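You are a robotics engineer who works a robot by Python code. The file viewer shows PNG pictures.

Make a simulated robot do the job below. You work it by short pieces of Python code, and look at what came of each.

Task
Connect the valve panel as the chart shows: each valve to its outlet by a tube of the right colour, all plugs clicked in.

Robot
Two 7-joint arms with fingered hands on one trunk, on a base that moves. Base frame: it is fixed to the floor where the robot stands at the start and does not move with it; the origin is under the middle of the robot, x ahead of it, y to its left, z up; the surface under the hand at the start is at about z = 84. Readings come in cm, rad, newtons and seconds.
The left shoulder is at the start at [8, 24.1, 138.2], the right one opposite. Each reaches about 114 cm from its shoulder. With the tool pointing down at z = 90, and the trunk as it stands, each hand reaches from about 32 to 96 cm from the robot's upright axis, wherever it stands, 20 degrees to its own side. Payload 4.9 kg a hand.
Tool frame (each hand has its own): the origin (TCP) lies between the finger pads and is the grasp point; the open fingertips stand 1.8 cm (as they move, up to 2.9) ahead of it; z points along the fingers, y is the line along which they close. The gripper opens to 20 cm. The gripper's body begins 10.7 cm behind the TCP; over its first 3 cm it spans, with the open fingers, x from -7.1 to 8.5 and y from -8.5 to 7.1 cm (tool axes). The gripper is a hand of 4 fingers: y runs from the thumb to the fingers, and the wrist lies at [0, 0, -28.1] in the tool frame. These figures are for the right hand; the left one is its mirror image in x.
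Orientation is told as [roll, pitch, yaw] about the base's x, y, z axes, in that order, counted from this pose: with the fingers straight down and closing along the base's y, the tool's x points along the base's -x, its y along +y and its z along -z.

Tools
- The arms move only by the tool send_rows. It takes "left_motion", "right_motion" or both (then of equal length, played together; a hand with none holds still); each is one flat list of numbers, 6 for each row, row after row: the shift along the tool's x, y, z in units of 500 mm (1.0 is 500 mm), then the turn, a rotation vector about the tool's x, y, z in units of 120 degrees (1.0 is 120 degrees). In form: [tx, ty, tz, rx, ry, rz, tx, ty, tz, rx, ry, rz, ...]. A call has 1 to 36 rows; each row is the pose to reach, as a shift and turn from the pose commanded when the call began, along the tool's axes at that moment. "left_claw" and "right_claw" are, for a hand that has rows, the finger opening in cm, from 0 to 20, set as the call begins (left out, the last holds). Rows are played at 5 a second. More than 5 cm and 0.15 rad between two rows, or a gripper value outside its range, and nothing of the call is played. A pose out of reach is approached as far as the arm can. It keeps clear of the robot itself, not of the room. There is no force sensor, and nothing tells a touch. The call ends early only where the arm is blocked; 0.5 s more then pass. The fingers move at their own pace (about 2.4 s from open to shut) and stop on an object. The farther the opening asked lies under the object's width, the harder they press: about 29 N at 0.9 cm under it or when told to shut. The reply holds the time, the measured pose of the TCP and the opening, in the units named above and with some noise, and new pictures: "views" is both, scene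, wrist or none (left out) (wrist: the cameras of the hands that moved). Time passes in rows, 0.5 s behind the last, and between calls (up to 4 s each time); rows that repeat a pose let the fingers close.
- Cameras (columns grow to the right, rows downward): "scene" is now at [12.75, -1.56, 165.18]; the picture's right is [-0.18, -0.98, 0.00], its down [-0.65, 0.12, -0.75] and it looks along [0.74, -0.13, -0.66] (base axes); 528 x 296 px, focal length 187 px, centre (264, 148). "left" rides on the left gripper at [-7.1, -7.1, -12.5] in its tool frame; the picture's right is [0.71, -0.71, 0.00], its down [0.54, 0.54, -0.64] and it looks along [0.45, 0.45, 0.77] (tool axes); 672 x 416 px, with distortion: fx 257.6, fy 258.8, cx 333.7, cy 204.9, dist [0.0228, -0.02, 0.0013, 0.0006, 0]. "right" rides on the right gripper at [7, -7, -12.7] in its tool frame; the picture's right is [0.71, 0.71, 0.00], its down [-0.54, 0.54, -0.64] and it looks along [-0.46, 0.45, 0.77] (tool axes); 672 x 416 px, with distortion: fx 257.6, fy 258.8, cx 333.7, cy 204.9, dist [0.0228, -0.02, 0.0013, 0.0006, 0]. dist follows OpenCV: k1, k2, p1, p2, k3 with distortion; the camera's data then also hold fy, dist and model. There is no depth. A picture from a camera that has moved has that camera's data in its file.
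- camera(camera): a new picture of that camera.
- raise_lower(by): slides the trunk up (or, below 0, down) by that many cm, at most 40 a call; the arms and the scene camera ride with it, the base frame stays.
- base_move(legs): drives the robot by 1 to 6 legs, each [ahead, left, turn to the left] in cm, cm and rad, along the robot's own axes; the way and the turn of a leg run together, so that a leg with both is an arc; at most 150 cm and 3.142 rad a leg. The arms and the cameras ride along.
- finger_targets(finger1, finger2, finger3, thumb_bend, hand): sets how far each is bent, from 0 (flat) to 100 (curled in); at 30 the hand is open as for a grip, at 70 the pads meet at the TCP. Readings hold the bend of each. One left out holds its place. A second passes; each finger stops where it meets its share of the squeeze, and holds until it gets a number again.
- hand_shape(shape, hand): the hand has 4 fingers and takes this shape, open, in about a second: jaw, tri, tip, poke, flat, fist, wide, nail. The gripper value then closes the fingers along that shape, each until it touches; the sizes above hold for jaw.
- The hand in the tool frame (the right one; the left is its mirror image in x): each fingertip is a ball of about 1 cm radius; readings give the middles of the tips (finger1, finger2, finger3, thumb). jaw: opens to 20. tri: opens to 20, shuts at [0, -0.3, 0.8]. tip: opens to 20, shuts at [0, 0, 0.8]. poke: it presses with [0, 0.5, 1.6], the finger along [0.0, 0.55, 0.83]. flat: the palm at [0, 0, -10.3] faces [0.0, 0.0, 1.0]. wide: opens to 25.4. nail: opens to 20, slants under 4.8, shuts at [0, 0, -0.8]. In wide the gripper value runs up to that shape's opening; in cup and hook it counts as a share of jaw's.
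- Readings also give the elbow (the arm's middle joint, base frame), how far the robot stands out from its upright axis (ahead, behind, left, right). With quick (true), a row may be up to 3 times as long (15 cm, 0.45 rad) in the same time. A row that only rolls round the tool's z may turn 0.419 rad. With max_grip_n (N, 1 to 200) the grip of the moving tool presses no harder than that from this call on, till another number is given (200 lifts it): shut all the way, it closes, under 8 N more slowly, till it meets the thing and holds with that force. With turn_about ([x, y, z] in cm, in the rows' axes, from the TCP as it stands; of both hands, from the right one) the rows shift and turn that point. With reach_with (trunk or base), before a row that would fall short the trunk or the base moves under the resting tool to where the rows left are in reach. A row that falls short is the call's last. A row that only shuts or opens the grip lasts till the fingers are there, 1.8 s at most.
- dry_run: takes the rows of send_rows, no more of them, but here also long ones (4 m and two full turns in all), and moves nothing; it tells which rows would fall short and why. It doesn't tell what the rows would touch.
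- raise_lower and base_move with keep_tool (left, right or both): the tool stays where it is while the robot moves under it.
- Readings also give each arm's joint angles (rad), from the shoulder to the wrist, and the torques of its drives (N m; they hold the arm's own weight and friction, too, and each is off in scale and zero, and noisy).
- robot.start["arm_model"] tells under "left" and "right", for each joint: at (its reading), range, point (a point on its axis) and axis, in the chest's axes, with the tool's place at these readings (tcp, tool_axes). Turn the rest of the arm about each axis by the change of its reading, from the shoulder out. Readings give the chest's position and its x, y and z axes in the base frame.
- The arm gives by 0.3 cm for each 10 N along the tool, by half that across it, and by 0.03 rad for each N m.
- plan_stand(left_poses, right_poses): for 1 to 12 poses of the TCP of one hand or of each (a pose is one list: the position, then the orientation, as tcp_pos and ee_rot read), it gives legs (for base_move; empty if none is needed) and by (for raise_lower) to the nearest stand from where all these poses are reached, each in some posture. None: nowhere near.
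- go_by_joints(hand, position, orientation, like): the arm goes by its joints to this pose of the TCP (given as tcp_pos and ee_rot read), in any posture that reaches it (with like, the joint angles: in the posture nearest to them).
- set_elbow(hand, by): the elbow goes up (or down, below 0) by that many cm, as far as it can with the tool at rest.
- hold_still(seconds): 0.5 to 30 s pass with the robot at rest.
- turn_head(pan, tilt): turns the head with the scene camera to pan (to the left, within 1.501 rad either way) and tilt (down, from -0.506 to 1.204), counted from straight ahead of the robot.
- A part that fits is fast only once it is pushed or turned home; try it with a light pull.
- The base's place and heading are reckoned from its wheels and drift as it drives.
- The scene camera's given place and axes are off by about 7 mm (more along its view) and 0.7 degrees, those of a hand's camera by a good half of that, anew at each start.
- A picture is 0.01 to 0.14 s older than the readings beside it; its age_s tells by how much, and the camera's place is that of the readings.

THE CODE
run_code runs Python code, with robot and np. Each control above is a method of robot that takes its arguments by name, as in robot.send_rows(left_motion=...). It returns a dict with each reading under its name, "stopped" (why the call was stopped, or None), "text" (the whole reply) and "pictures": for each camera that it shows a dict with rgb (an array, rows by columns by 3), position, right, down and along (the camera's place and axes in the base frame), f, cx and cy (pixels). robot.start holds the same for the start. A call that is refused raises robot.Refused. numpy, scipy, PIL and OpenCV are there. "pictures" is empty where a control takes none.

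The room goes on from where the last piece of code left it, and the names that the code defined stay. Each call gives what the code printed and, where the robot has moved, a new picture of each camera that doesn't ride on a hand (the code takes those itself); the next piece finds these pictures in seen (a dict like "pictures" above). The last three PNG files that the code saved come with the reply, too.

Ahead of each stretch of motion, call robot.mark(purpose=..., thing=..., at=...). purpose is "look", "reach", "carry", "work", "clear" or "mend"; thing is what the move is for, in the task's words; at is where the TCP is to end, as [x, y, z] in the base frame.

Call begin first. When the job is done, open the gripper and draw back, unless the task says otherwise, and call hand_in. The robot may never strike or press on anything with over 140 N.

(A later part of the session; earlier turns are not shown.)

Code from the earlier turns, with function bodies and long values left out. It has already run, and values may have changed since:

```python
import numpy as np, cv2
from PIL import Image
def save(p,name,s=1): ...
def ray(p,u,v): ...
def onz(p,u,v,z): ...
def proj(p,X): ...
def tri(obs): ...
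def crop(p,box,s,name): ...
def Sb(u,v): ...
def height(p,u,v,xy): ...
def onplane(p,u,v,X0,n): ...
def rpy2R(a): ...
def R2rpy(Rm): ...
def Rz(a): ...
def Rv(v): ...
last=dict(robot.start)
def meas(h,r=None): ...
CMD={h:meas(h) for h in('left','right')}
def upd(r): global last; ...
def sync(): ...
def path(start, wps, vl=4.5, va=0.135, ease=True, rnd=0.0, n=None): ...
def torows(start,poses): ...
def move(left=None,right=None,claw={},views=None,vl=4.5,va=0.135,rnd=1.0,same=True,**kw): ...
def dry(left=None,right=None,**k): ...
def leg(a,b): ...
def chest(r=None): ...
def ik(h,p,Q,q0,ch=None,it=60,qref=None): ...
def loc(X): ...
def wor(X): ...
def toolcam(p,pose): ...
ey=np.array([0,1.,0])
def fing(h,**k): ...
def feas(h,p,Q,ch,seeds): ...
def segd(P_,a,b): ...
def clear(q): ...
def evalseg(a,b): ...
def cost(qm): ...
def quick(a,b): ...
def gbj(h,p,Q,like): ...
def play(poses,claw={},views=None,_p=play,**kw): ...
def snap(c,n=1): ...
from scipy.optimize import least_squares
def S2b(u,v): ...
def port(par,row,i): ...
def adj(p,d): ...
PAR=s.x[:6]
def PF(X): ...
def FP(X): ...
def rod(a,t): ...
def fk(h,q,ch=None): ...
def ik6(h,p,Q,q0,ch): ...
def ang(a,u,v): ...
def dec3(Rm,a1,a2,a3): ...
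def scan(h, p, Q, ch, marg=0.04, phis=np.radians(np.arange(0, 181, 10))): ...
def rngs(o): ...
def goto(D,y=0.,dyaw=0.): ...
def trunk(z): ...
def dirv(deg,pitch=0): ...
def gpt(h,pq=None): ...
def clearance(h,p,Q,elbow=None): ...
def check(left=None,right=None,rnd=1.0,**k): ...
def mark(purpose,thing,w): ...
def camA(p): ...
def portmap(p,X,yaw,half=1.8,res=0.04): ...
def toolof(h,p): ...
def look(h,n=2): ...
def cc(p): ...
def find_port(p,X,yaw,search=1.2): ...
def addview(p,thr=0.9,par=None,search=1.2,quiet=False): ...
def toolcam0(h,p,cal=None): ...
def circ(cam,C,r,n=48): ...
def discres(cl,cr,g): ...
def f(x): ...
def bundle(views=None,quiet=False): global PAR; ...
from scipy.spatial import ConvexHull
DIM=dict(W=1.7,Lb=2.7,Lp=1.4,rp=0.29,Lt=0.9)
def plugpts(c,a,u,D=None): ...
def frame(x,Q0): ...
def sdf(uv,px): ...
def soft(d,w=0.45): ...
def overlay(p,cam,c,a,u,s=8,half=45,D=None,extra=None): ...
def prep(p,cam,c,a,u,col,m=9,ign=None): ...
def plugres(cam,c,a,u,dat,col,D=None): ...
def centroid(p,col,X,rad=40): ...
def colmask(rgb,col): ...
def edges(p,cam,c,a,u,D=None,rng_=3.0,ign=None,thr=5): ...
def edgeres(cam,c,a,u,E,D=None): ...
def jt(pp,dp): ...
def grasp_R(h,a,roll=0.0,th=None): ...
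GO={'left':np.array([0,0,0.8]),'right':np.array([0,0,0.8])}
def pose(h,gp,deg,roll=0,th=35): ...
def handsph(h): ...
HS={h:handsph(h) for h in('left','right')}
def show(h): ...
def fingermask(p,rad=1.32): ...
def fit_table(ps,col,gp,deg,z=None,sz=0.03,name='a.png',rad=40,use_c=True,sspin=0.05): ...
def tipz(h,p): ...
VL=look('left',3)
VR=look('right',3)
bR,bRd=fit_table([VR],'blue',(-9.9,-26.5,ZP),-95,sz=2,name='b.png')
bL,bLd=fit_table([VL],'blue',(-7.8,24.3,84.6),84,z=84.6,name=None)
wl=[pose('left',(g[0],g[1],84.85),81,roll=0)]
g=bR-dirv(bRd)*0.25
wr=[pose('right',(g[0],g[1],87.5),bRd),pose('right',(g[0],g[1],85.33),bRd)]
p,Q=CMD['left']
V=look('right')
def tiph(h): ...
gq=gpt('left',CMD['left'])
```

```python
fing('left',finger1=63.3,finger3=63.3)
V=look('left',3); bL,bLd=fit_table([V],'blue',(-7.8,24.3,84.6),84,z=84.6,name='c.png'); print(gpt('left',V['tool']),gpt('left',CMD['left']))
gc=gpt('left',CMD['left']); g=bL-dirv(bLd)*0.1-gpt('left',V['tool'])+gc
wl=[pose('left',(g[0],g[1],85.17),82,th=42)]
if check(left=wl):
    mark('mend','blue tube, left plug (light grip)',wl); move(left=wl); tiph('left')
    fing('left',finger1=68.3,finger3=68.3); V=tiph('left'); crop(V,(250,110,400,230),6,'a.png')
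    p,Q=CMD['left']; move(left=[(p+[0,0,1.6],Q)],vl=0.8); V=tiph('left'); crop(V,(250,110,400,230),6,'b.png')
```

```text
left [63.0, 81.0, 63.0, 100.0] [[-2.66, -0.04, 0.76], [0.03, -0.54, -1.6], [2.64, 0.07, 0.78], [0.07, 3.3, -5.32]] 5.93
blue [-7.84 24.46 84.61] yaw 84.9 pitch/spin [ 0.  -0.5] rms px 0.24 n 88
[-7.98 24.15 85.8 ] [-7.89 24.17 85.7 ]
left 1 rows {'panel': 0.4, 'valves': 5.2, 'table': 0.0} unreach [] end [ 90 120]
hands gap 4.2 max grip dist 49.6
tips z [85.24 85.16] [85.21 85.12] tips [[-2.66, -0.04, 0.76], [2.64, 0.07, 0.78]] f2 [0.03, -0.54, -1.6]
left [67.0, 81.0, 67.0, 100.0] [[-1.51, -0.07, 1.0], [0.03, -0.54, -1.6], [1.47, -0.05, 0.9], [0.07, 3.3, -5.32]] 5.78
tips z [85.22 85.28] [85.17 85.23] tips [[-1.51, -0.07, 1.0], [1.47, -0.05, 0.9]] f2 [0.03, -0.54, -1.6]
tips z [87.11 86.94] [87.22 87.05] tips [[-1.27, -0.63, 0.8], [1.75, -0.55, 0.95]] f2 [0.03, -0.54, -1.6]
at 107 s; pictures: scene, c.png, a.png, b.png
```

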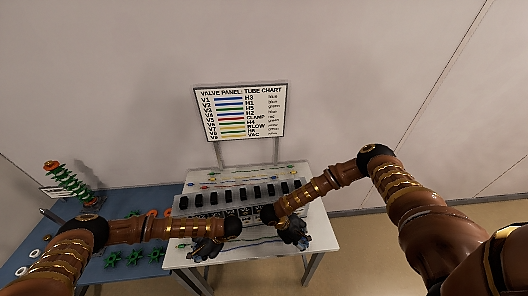

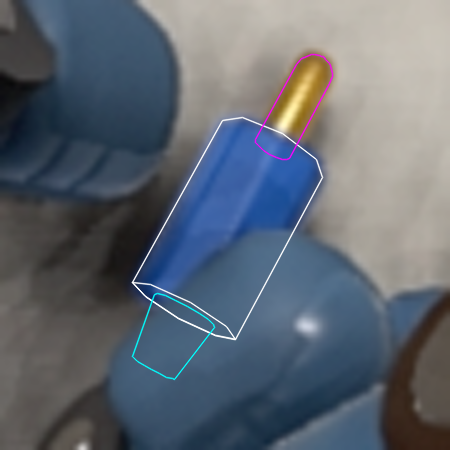

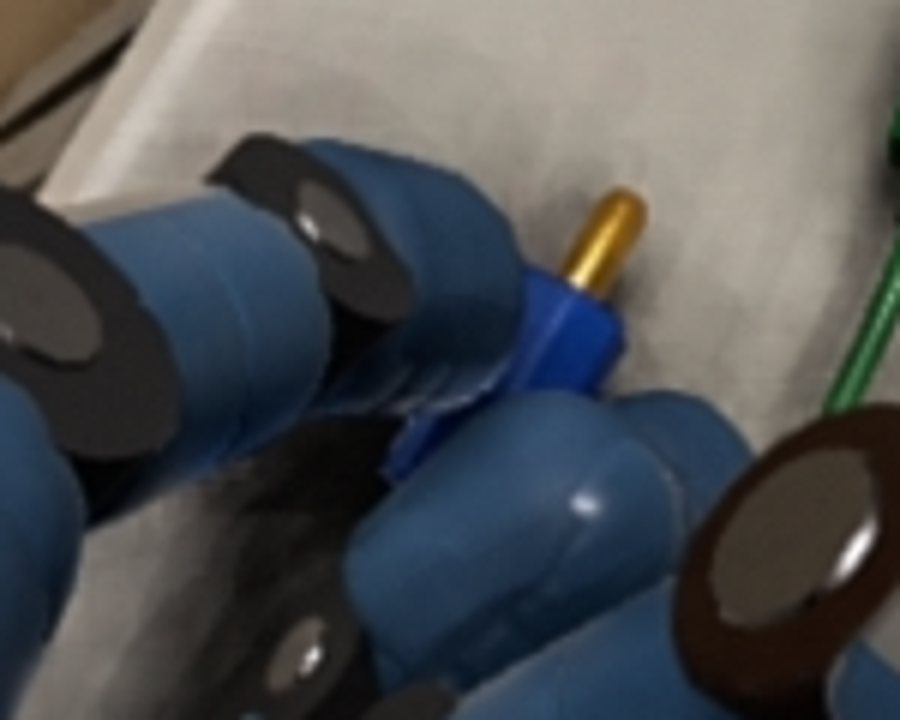

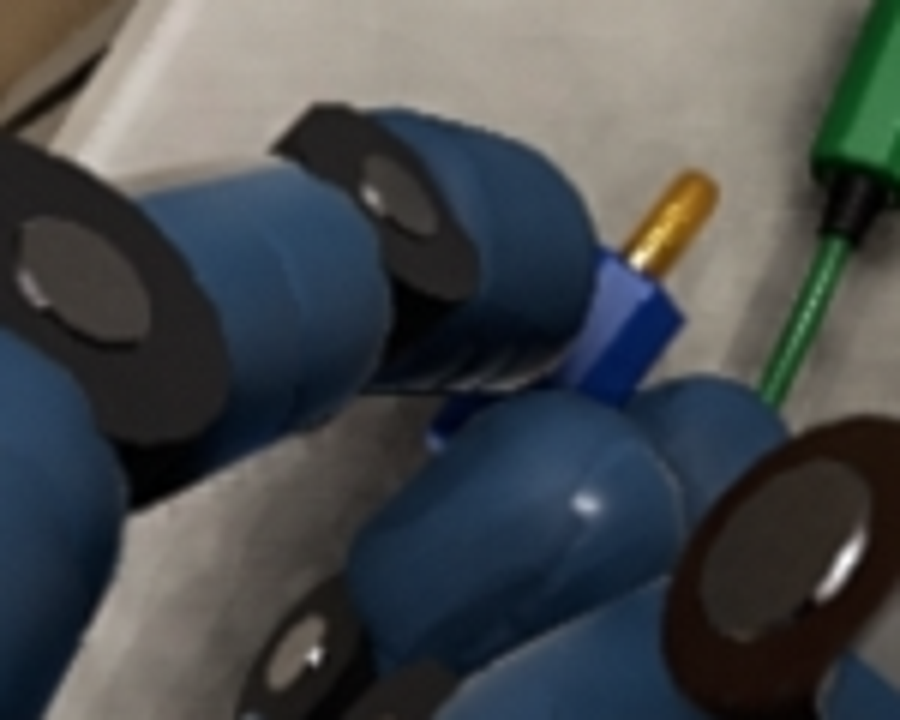

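```python
def fit_hand(p,col,th=38,name='a.png',others=(),x0=None,quiet=False,sx=0.06,sp=0.3):
    # plug pose in the tool frame from the hand's own camera (and other views)
    h=p['h']; cam=toolcam0(h,p); ig=fingermask(p,1.3); T=p['tips']; mid=(T[0]+T[2])/2; t=np.radians(th)
    a0=np.array([0,-np.cos(t),np.sin(t)]); u0=np.array([0,-np.sin(t),-np.cos(t)]); Q0=np.stack([a0,np.cross(u0,a0),u0],1)
    cams=[cam]+[toolcam(cc(o),p['tool']) for o in others]; ps=[p]+list(others); igs=[ig]+[o.get('ign') for o in others]
    x=np.r_[mid+a0*0.25-u0*0.3,0,0,0] if x0 is None else np.array(x0); xs=[.1,.1,.1,.05,.05,.1]
    def pr(x):
        a,u=frame(x,Q0); d=mid-x[:3]; v=np.cross(u,a); return [d@v/sx,(d@u-0.3)/0.3,x[3]/0.15,x[4]/sp,x[5]/0.4]
    for m in(12,7):
        dats=[prep(p,cam,x[:3],*frame(x,Q0),col,m=m,ign=ig)]
        x=least_squares(lambda x:np.concatenate([plugres(cam,x[:3],*frame(x,Q0),dats[0],col),pr(x)]),x,x_scale=xs,max_nfev=20).x
    for rg in(2.5,1.75,1.75):
        Es=[edges(q,c,x[:3],*frame(x,Q0),None,rg,ign=i) for q,c,i in zip(ps,cams,igs)]
        s=least_squares(lambda x:np.concatenate([edgeres(c,x[:3],*frame(x,Q0),E)/0.7 for c,E in zip(cams,Es) if len(E)]+[pr(x)]),x,x_scale=xs,loss='soft_l1',max_nfev=25); x=s.x
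    a,u=frame(x,Q0); tip=x[:3]+a*(DIM['Lb']/2+DIM['Lp']); sd=np.sqrt(np.diag(np.linalg.pinv(s.jac.T@s.jac)))
    if name: Image.fromarray(np.hstack([overlay(q,c,x[:3],a,u,s=6) for q,c in zip(ps,cams)])).save(name)
    if not quiet: print(h,'c',x[:3],'tip',tip,'theta',round(np.degrees(np.arcsin(a[2])),1),'yaw',round(np.degrees(x[3]),1),'spin',round(np.degrees(x[5])),'pinch behind/above',round((x[:3]-mid)@a,2),round((mid-x[:3])@u,2),'rms',round(0.7*float(np.sqrt(np.mean(s.fun**2))),2),'n',len(s.fun),'sd',sd[:3].round(2),np.degrees(sd[3:5]).round(1))
    return dict(c=x[:3],a=a,u=u,tip=tip,x=x)
V=look('left',4); hp=fit_hand(V,'blue',42); save(V,'l.png',2); S=snap('scene',3); crop(S,(160,200,340,280),8,'b.png')
```

```text
left c [ 0.26 -0.47  1.07] tip [ 0.28 -2.51  2.84] theta 41.0 yaw -0.4 spin -4 pinch behind/above 0.04 0.22 rms 0.09 n 8 sd [0.1  0.1  0.21] [ 5.9 13.2]
at 107 s; pictures: a.png, l.png, b.png
```

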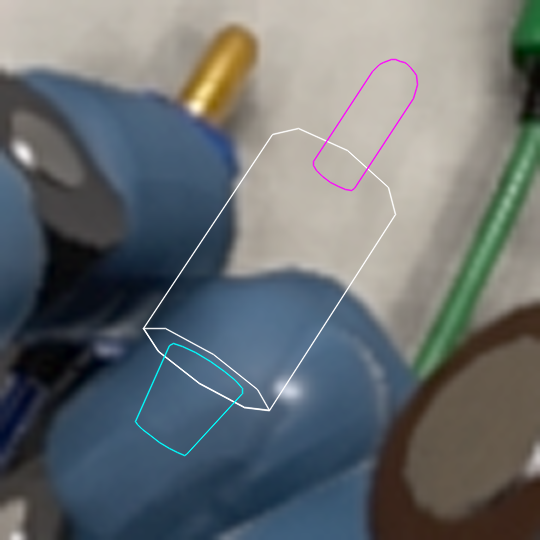

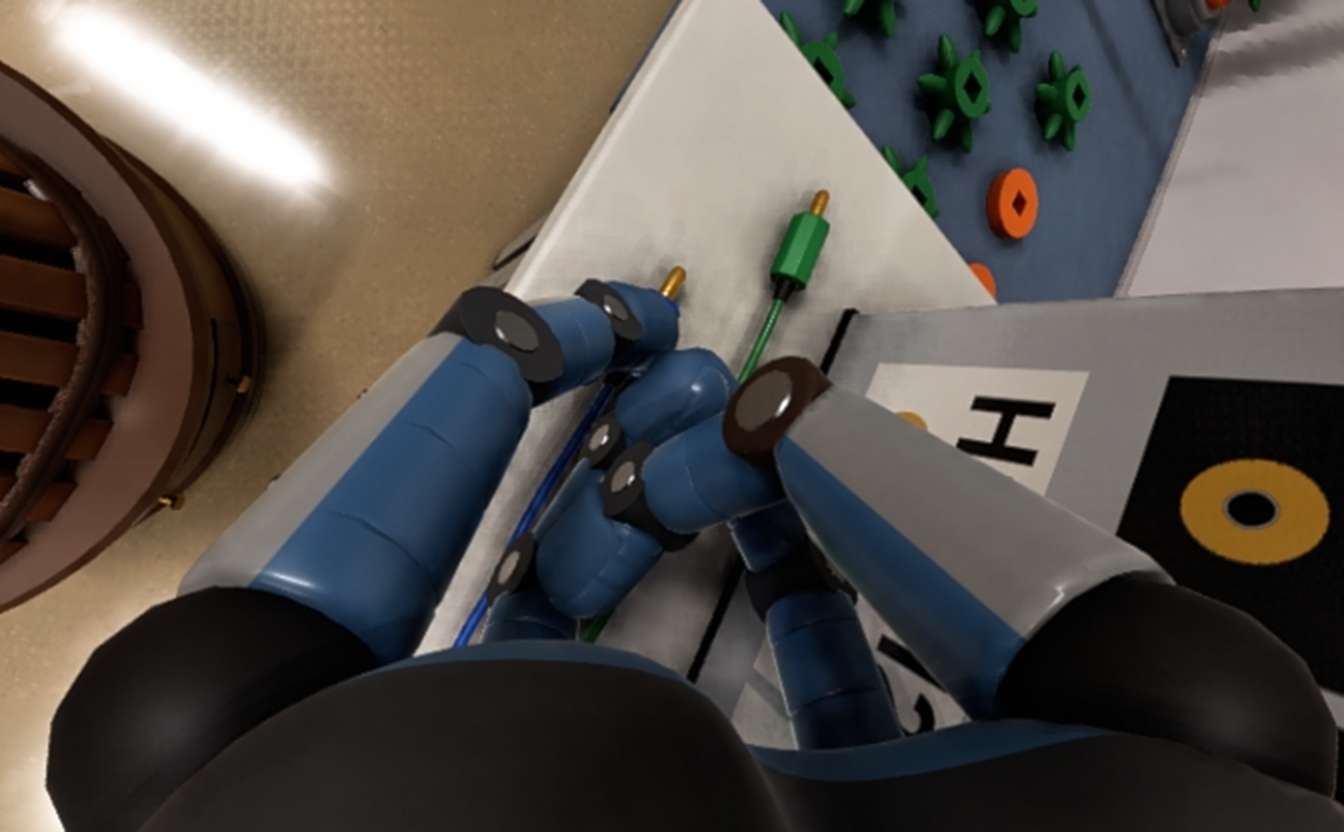

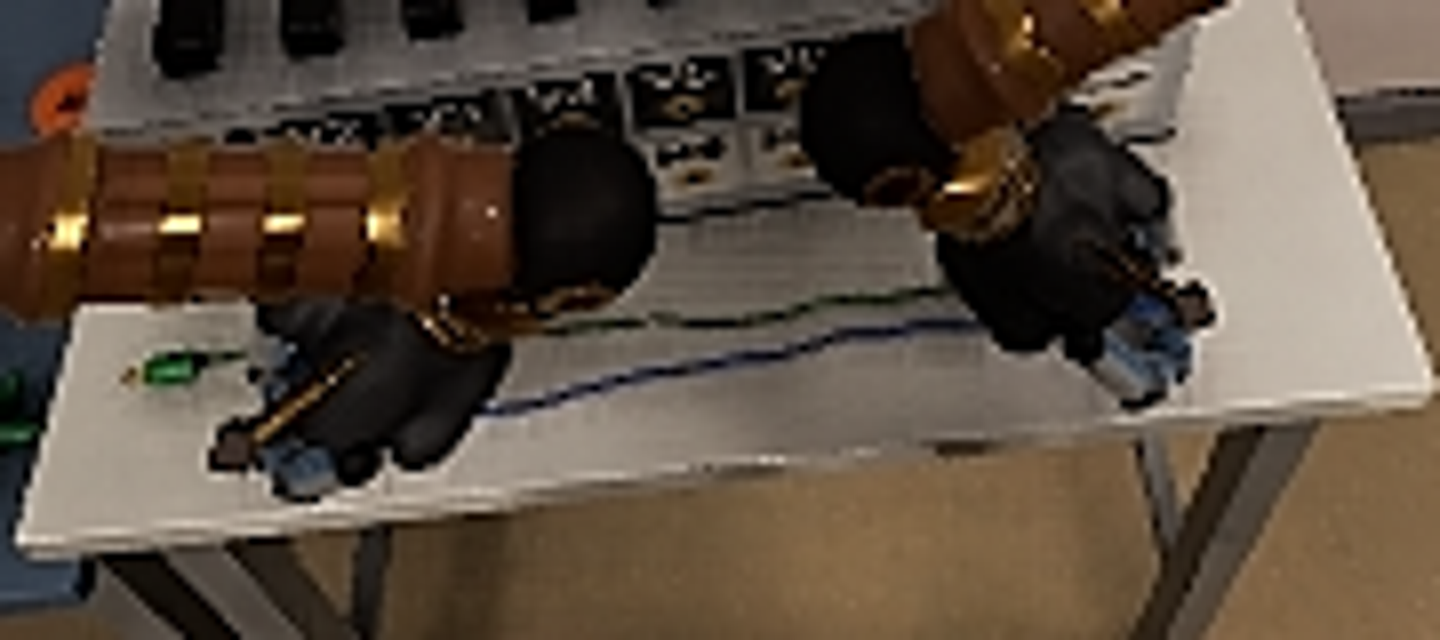

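```python
def pose_n(h,gp,deg,roll=0,th=0):
    a=dirv(deg); up=Rv(a*np.radians(roll))@np.array([0,0,1.]); t=np.radians(th)
    z=np.sin(t)*a-np.cos(t)*up; xf=np.cos(t)*a+np.sin(t)*up; x=-xf if h=='right' else xf
    return FP(gp),Rz(PAR[2])@np.stack([x,np.cross(z,x),z],1)
CMD['right']=look('right',1)['tool']
wr=[pose('right',(-11,-26.3,88.5),-95,th=28),pose_n('right',(-11,-26.3,89),-95)]
if check(right=wr):
    mark('mend','blue tube, right plug (nail grip)',wr); move(right=wr)
    r=upd(robot.hand_shape(shape='nail',hand='right')); print(r['right_bend'],r['right_fingertips'],r['right_opening'])
    wr=[pose_n('right',(bR[0],bR[1],87.5),-95)]
    r=move(right=wr+wr,claw={'right':2.6}); print(r['right_bend'],r['right_fingertips'],r['right_opening']); show('right')
    V=look('right',3); save(V,'r.png',2)
```

```text
right 15 rows {'panel': 2.0, 'valves': 4.2, 'table': 1.8} unreach [] end [ 30 120]
hands gap 5.7 max grip dist 50.3
[0.0, 33.0, 0.0, 31.0] [[14.18, -0.07, -0.94], [-0.05, 10.09, 1.06], [-14.25, 0.03, -0.95], [-0.02, -10.42, 1.01]] 19.71
right off by [-0.21  0.08  0.24] [-0.02 -0.02 -0.  ]
[0.0, 41.0, 0.0, 35.0] [[14.59, 0.06, -1.26], [0.05, 8.27, 1.03], [-14.57, 0.04, -1.28], [0.08, -9.21, 0.73]] 16.42
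right grip [-10.07 -26.56  86.94] q [ 1.23  1.1  -2.16  2.07  0.84 -1.34  1.17] elbow [-32.55 -59.92 127.64] tips [[14.59, 0.06, -1.26], [0.05, 8.27, 1.03], [-14.57, 0.04, -1.28], [0.08, -9.21, 0.73]]
at 113 s; pictures: scene, r.png
```

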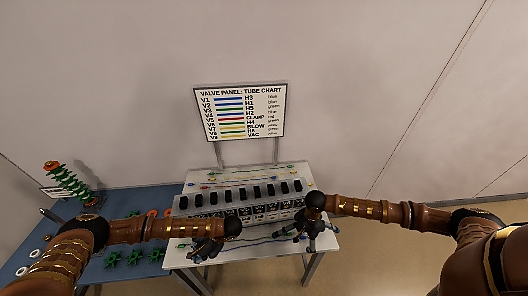

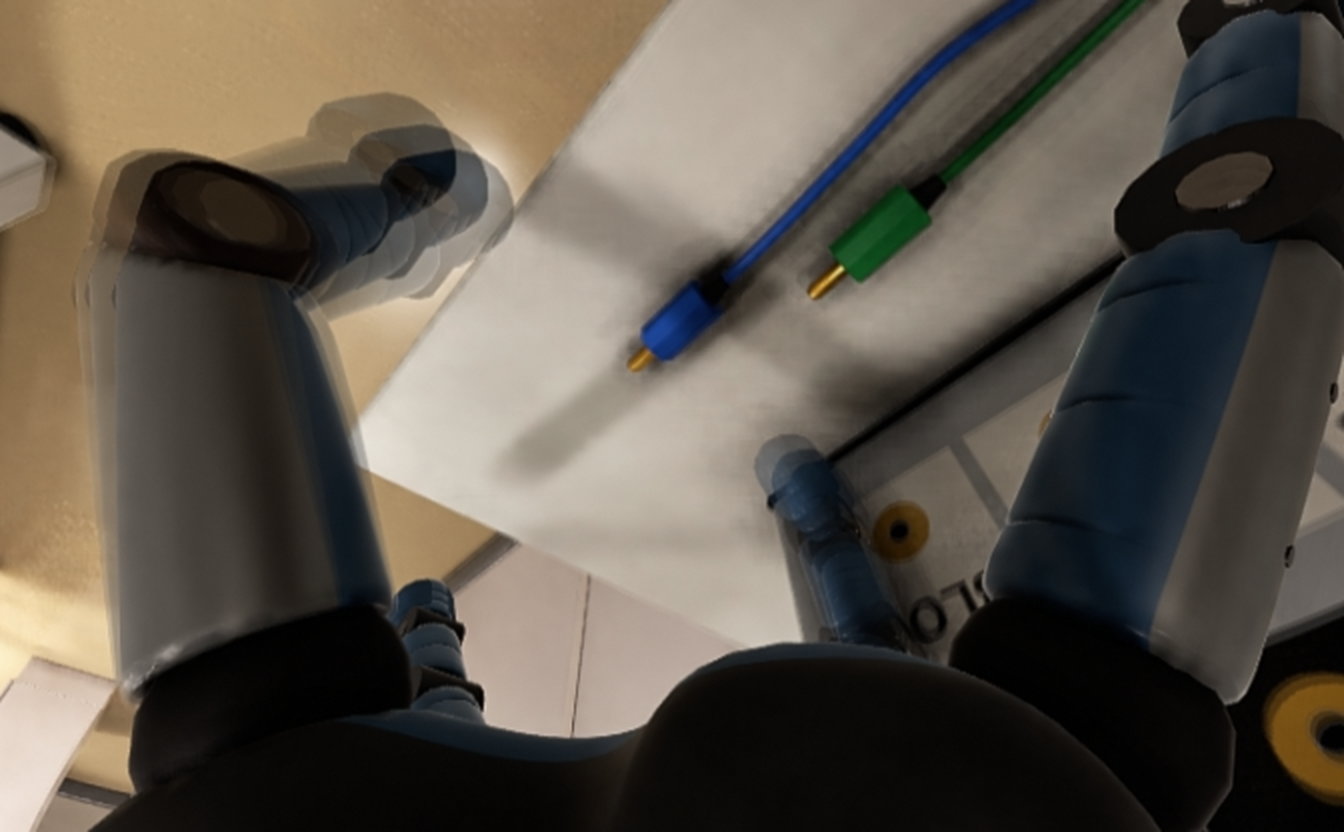

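```python
r=play({'right':[CMD['right']]*3},claw={'right':2.6}); print(r['right_bend'],r['right_fingertips'],r['right_opening'],r['time_s'])
V=look('right',3); save(V,'r.png',2); print(gpt('right',V['tool']),PF(V['tool'][0]),PF(CMD['right'][0])); addview(V)
print(last['left_fingertips'])
```

```text
[0.0, 71.0, 0.0, 60.0] [[14.59, 0.06, -1.26], [0.05, 2.28, -0.76], [-14.46, -0.08, -1.26], [0.03, -2.29, -0.83]] 2.56 114.6
[ -9.77 -26.63  86.68] [ -9.77 -26.63  87.48] [ -9.89 -26.46  87.5 ]
right ports [('L9', 0.94, [-0.03, 0.13])]
[[-1.51, 0.0, 0.81], [-0.02, -0.59, -1.57], [1.54, 0.06, 0.84], [0.07, 3.3, -5.32]]
at 115 s; pictures: scene, r.png
```

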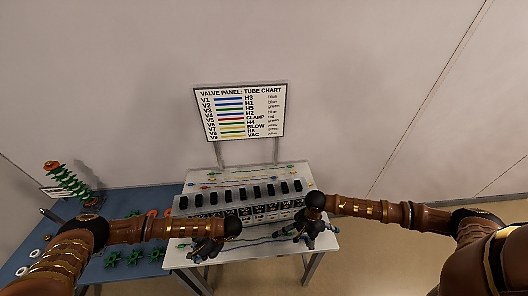

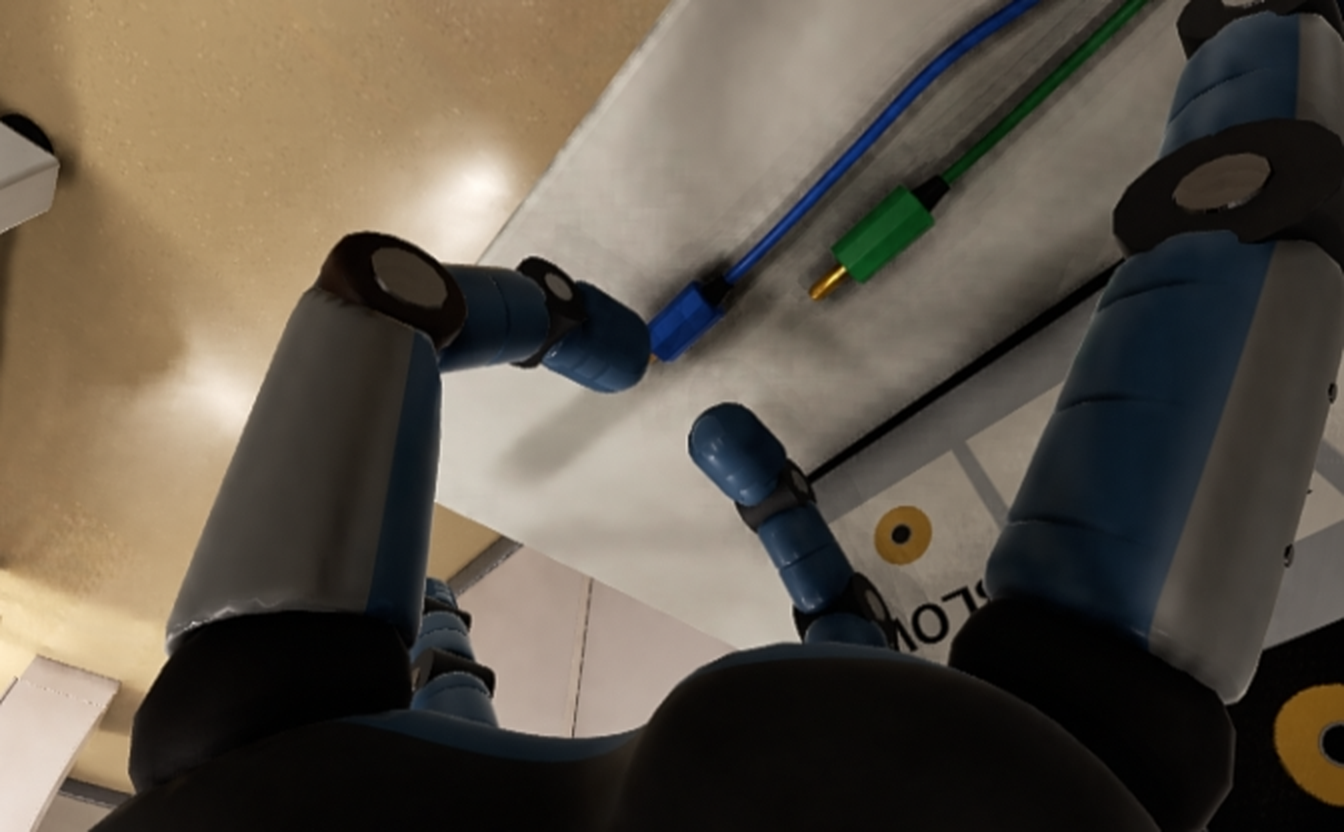

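```python
V['tips']=np.array([[-9,9,9.]]*4); 
def fingermask_n(p,rad=1.35):
    h=p['h']; cam=toolcam0(h,p); T=p['tips']; segs=[(T[3],T[3]+[0,-2.7,-1.0],rad),(T[1],T[1]+[0,2.2,-0.8],rad),(T[3]+[0,-2.7,-1.0],np.array([0,-7.,-4.8]),1.3)]
    m=np.zeros((416,672),np.uint8)
    for a,b,r in segs:
        z=proj(cam,np.vstack([circ(cam,a,r,20),circ(cam,b,r,20)])); cv2.fillConvexPoly(m,np.round(z[ConvexHull(z).vertices]-.5).astype(np.int32),1)
    return lambda px:m[np.clip(px[:,1].astype(int),0,415),np.clip(px[:,0].astype(int),0,671)]>0
fingermask_t=fingermask
def fingermask(p,rad=1.32): return fingermask_n(p,rad) if abs(p['tips'][0][0])>12 else fingermask_t(p,rad)
V['tips']=np.array(last['right_fingertips'])
bR,bRd=fit_table([V],'blue',bR,bRd,z=84.75,use_c=False,name='c.png')
d=PF(CMD['right'][0])-PF(V['tool'][0])
wr=[pose_n('right',(bR[0]+d[0],bR[1]+d[1],84.25),bRd)]
mark('reach','blue tube, right plug',wr); move(right=wr,vl=1.5); V=look('right'); print(PF(V['tool'][0]),last['right_fingertips']); crop(V,(260,120,410,240),6,'a.png')
r=play({'right':[CMD['right']]},claw={'right':0},max_grip_n=5); V=look('right'); print(PF(V['tool'][0]),last['right_fingertips'],last['right_opening'],r['time_s']); crop(V,(260,120,410,240),6,'a.png')
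p,Q=CMD['right']; wr=[(p+[0,0,3.2],Q)]; mark('carry','blue tube, right plug',wr); move(right=wr,vl=0.8); V=look('right'); print(PF(V['tool'][0]),last['right_fingertips'],last['right_opening']); crop(V,(260,120,410,240),6,'b.png')
```

```text
blue [ -9.84 -25.86  84.75] yaw -92.8 pitch/spin [-0. -0.] rms px 0.13 n 64
[ -9.84 -25.83  84.38] [[14.62, -0.08, -1.38], [0.05, 2.28, -0.76], [-14.46, -0.08, -1.26], [0.03, -2.29, -0.83]]
[ -9.93 -25.81  84.38] [[14.03, 0.05, -0.78], [0.02, 1.51, -0.79], [-13.84, -0.06, -0.59], [-0.03, -1.54, -0.84]] 1.01 117.3
[ -9.94 -25.83  87.4 ] [[12.1, -0.01, 0.4], [0.02, 1.51, -0.79], [-12.65, 0.01, 0.23], [-0.03, -1.54, -0.84]] 0.99
at 119 s; pictures: scene, c.png, a.png, b.png
```

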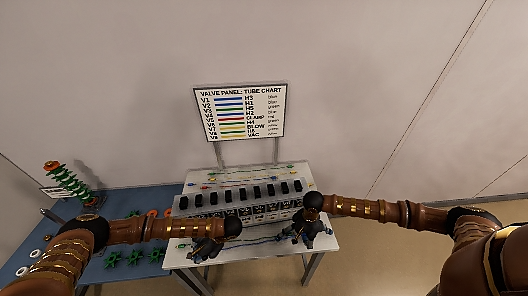

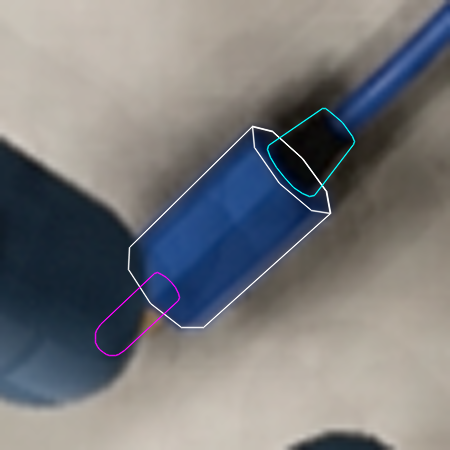

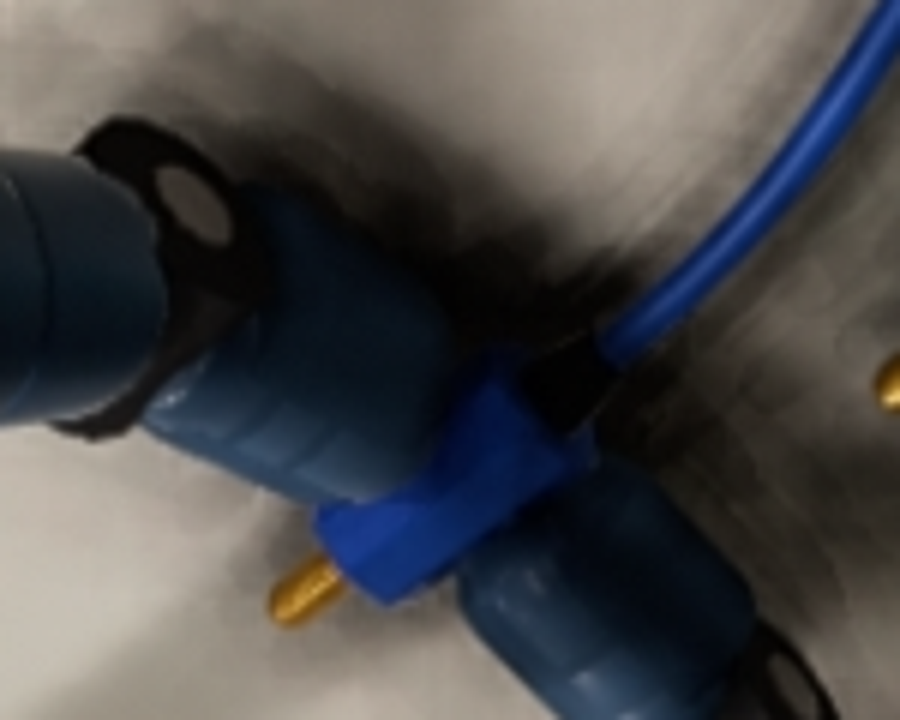

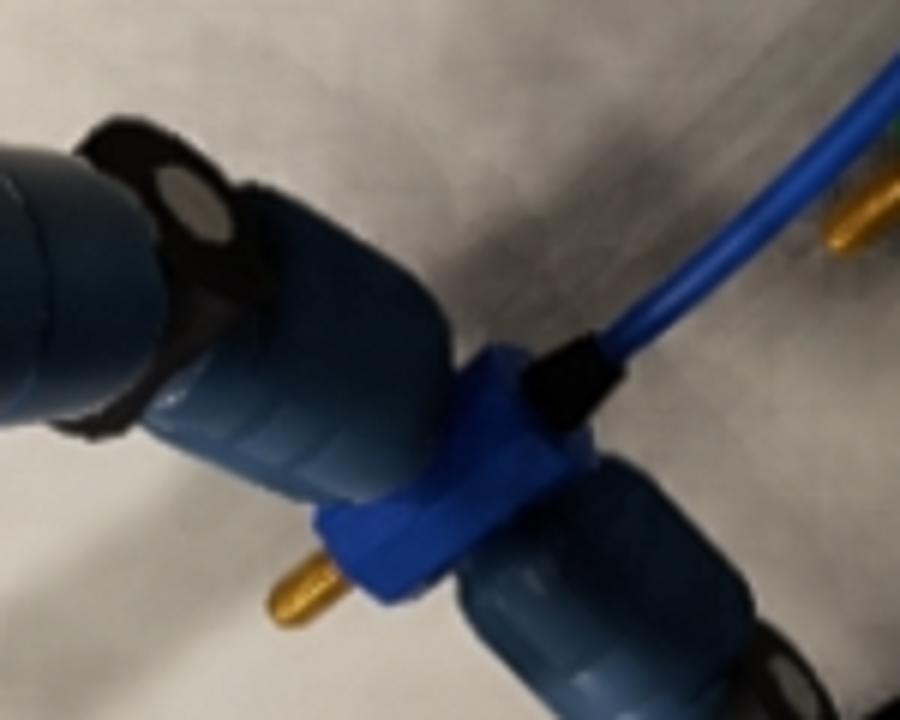

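```python
robot.mark(purpose="mend",thing="blue tube, left plug (grip anew)",at=[float(x) for x in meas('left')[0]])
fing('left',finger1=63.3,finger3=63.3); print(last['right_fingertips'])
V=look('left',3); bL,bLd=fit_table([V],'blue',(-7.8,24.3,84.6),84,z=84.65,name='c.png'); print(gpt('left',V['tool']),gpt('left',CMD['left']))
gc=gpt('left',CMD['left']); g=bL-dirv(bLd)*0.2-gpt('left',V['tool'])+gc
wl=[pose('left',(g[0],g[1],85.17),min(bLd,82),th=38)]
if check(left=wl):
    mark('mend','blue tube, left plug (light grip)',wl); move(left=wl,max_grip_n=5); tiph('left')
    fing('left',finger1=70,finger3=70); V=tiph('left'); crop(V,(250,110,400,230),6,'a.png')
    p,Q=CMD['left']; move(left=[(p+[0,0,2.4],Q)],vl=0.8); V=tiph('left'); crop(V,(250,110,400,230),6,'b.png')
```

```text
left [63.0, 81.0, 63.0, 100.0] [[-2.73, -0.06, 0.79], [0.03, -0.62, -1.64], [2.69, -0.04, 0.86], [0.07, 3.3, -5.32]] 5.91
[[12.1, -0.01, 0.4], [0.02, 1.51, -0.79], [-12.65, 0.01, 0.23], [-0.03, -1.54, -0.84]]
blue [-8.34 24.72 84.67] yaw 89.8 pitch/spin [-0.   0.3] rms px 0.45 n 69
[-7.83 24.35 86.93] [-7.76 24.38 86.77]
left 1 rows {'panel': 0.9, 'valves': 5.3, 'table': 0.0} unreach [] end [ 70 120]
hands gap 19.4 max grip dist 49.8
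tips z [85.24 85.18] [85.35 85.29] tips [[-2.73, -0.06, 0.79], [2.69, -0.04, 0.86]] f2 [0.02, -0.49, -1.5]
left [64.0, 80.0, 64.0, 100.0] [[-2.5, 0.01, 0.82], [-0.07, -0.48, -1.41], [2.49, 0.0, 0.86], [0.05, 3.32, -5.37]] 5.92
tips z [85.33 85.31] [85.33 85.32] tips [[-2.5, 0.01, 0.82], [2.49, 0.0, 0.86]] f2 [-0.07, -0.48, -1.41]
tips z [87.33 87.38] [87.46 87.51] tips [[-2.66, 0.15, 0.91], [2.64, 0.08, 0.93]] f2 [0.02, -0.42, -1.44]
at 124 s; pictures: scene, c.png, a.png, b.png
```

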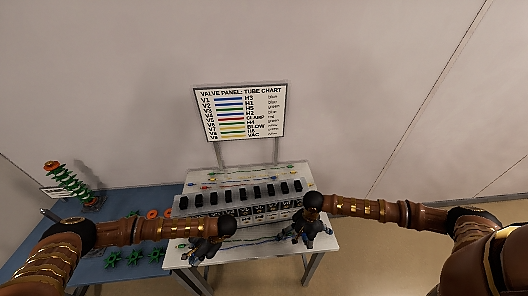

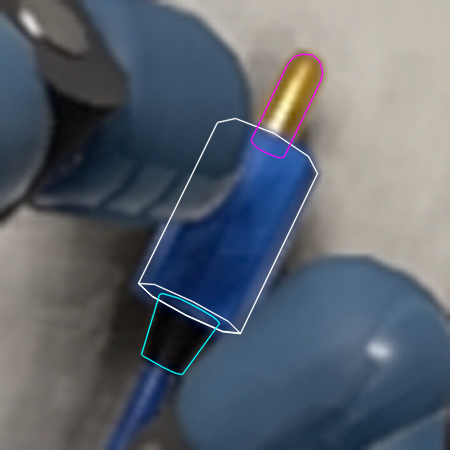

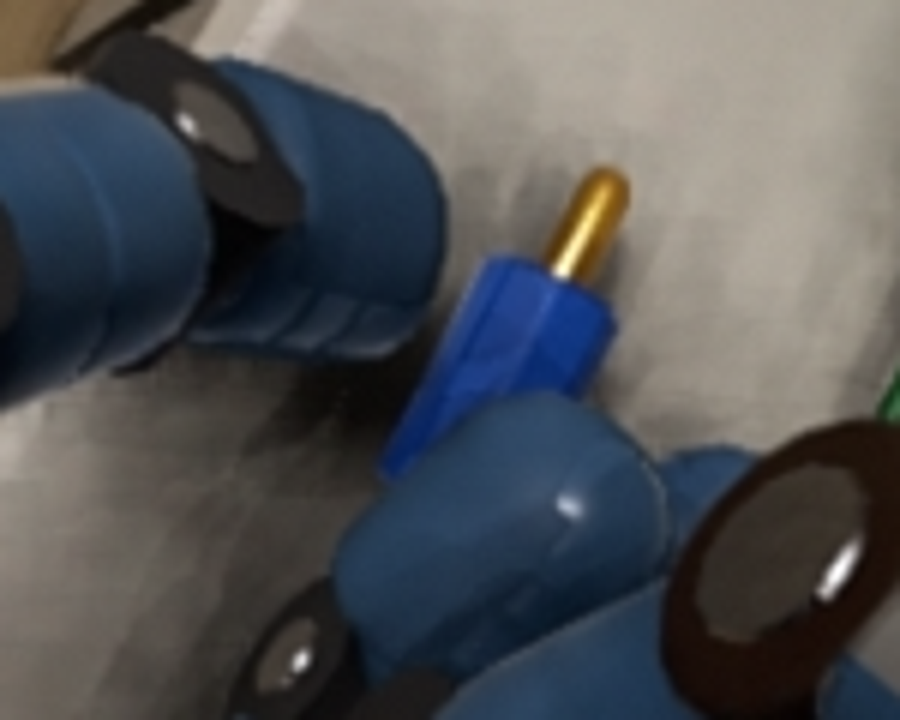

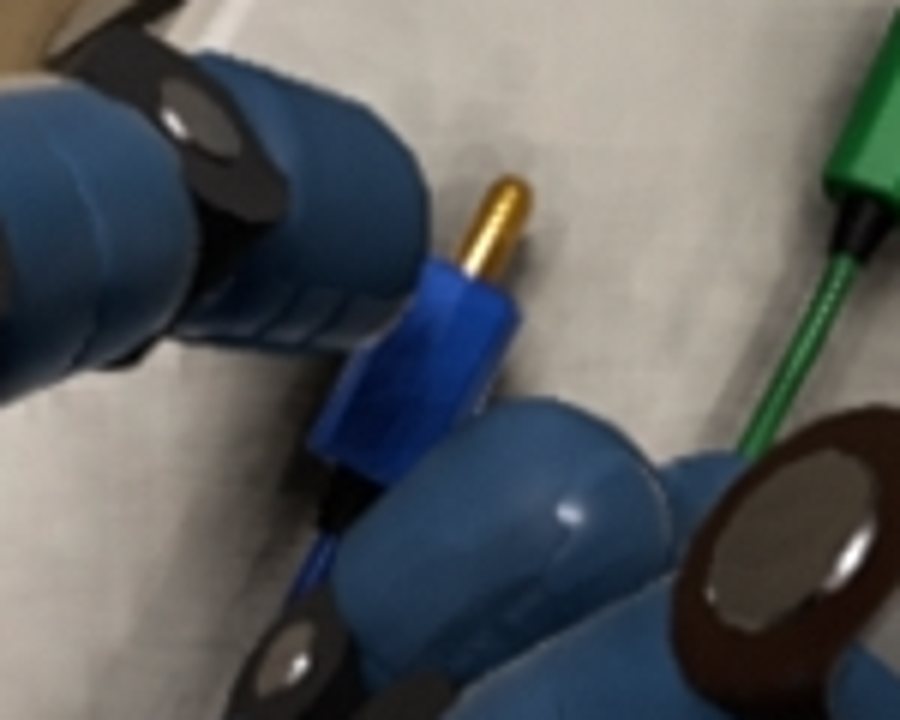

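```python
def poseg(h,gp,a,up,th=32):
    a=np.array(a,float);a/=np.linalg.norm(a);up=np.array(up,float);up-=a*(up@a);up/=np.linalg.norm(up);t=np.radians(th)
    z=np.sin(t)*a-np.cos(t)*up; y=-(np.cos(t)*a+np.sin(t)*up); Q=Rz(PAR[2])@np.stack([np.cross(y,z),y,z],1)
    return FP(gp)-Q@GO[h],Q
HS_t={h:handsph(h) for h in CMD}
def handsph_n(h):
    sx=1 if h=='right' else -1; S_=[]
    def cap(a,b,r,n=4):
        for t in np.linspace(0,1,n): S_.append(np.r_[np.array(a)*(1-t)+np.array(b)*t,r])
    for sg in(1,-1):
        cap((0,5.8*sg,-11.5),(0,7.0*sg,-4.8),1.25); cap((0,7.0*sg,-4.8),(0,4.7*sg,-1.7),1.05,3); cap((0,4.7*sg,-1.7),(0,2.2*sg,-0.8),1.0,2); cap((5.8*sg,0,-11.5),(14.6*sg,0,-1.3),1.1,7)
    for a in np.arange(0,360,45): S_.append([4.6*np.cos(np.radians(a)),4.6*np.sin(np.radians(a)),-13.6,2.7])
    S_.append([7.3,-7.3,-13.2,1.8]); cap((0,0,-17),(0,0,-22),4.2,2); S_.append([0,0,-28.1,5.5])
    S_=np.array(S_,float); S_[:,0]*=sx; return S_
HS_n={h:handsph_n(h) for h in CMD}; HS['right']=HS_n['right']
DN=[0,0,-1]
wl=[pose('left',(-11,29,93),88,th=35),poseg('left',(-14,27,96),(0,1,-1),(0,1,1)),poseg('left',(-13,20,95),DN,ey)]
wr=[pose_n('right',(-11,-22,100),-95),pose_n('right',(-12.5,-12,118),-85),pose_n('right',(-13,2,140),-70)]
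check(left=wl,right=wr); dry(left=wl,right=wr);
```

```text
left 15 rows {'panel': 1.6, 'valves': 4.9, 'table': 4.0} unreach [] end [ 30 120]
right 15 rows {'panel': 1.9, 'valves': 4.7, 'table': 5.2} unreach [] end [ 90 110]
hands gap 20.1 max grip dist 51.3
every row is in reach
left fingertips at the last pose, as now bent (base frame): [[82.7, 45.9, 95.1], [86.3, 45.4, 95.9], [86.4, 42.0, 95.1], [87.3, 46.4, 101.1]]
right fingertips at the last pose, as now bent (base frame): [[76.8, 42.2, 139.7], [72.5, 30.8, 140.9], [65.4, 20.3, 139.9], [69.9, 32.2, 140.9]]
at 124 s; pictures: scene
```

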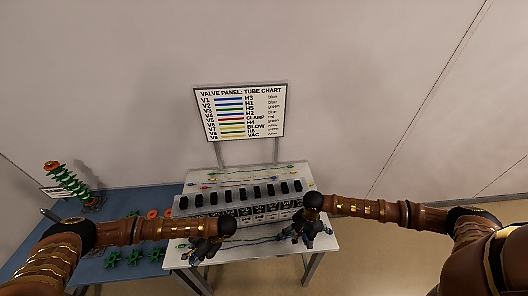

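```python
wl=[pose('left',(-11,28,93),88,th=35),poseg('left',(-13,30,96),(0,1,-1),(0,1,1)),poseg('left',(-12,29,93),DN,ey)]
wr=[pose_n('right',(-10.5,-23,97),-95)]
if check(left=wl,right=wr):
    mark('carry','blue tube (hang its left plug free)',wr); move(left=wl,right=wr)
    wr=[pose_n('right',(-11,-10,118),-85),pose_n('right',(-11.5,3,133),-75),pose_n('right',(-11.5,10,138),-70)]
    if check(right=wr):
        mark('carry','blue tube (hang its left plug free)',wr); move(right=wr,vl=3.0); show('right'); show('left')
        VL=look('left',1);VR=look('right',1); save(VL,'l.png',2); save(VR,'r.png',2); S=snap('scene'); save(S,'s.png',3)
```

```text
left 15 rows {'panel': 1.6, 'valves': 5.0, 'table': 4.1} unreach [] end [ 30 120]
right 15 rows {'panel': 1.7, 'valves': 4.4, 'table': 3.5} unreach [] end [ 50 120]
hands gap 21.9 max grip dist 54.4
right 13 rows {'panel': 2.3, 'valves': 4.5} unreach [] end [ 90 110]
hands gap 29.7 max grip dist 51.8
right grip [-11.47   9.84 137.23] q [ 0.25  1.74 -1.29  2.02  1.84 -1.74  1.48] elbow [ -5.55 -30.9  158.3 ] tips [[12.1, -0.01, 0.4], [0.02, 1.51, -0.79], [-12.65, 0.01, 0.23], [-0.03, -1.54, -0.84]]
left grip [-12.17  29.06  93.07] q [ 1.69  1.   -2.06  1.71  2.   -1.18 -1.72] elbow [-50.44  60.75 124.23] tips [[-2.66, 0.15, 0.91], [-0.03, -0.32, -1.42], [2.64, 0.08, 0.93], [0.05, 3.42, -5.29]]
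at 135 s; pictures: scene, l.png, r.png, s.png
```

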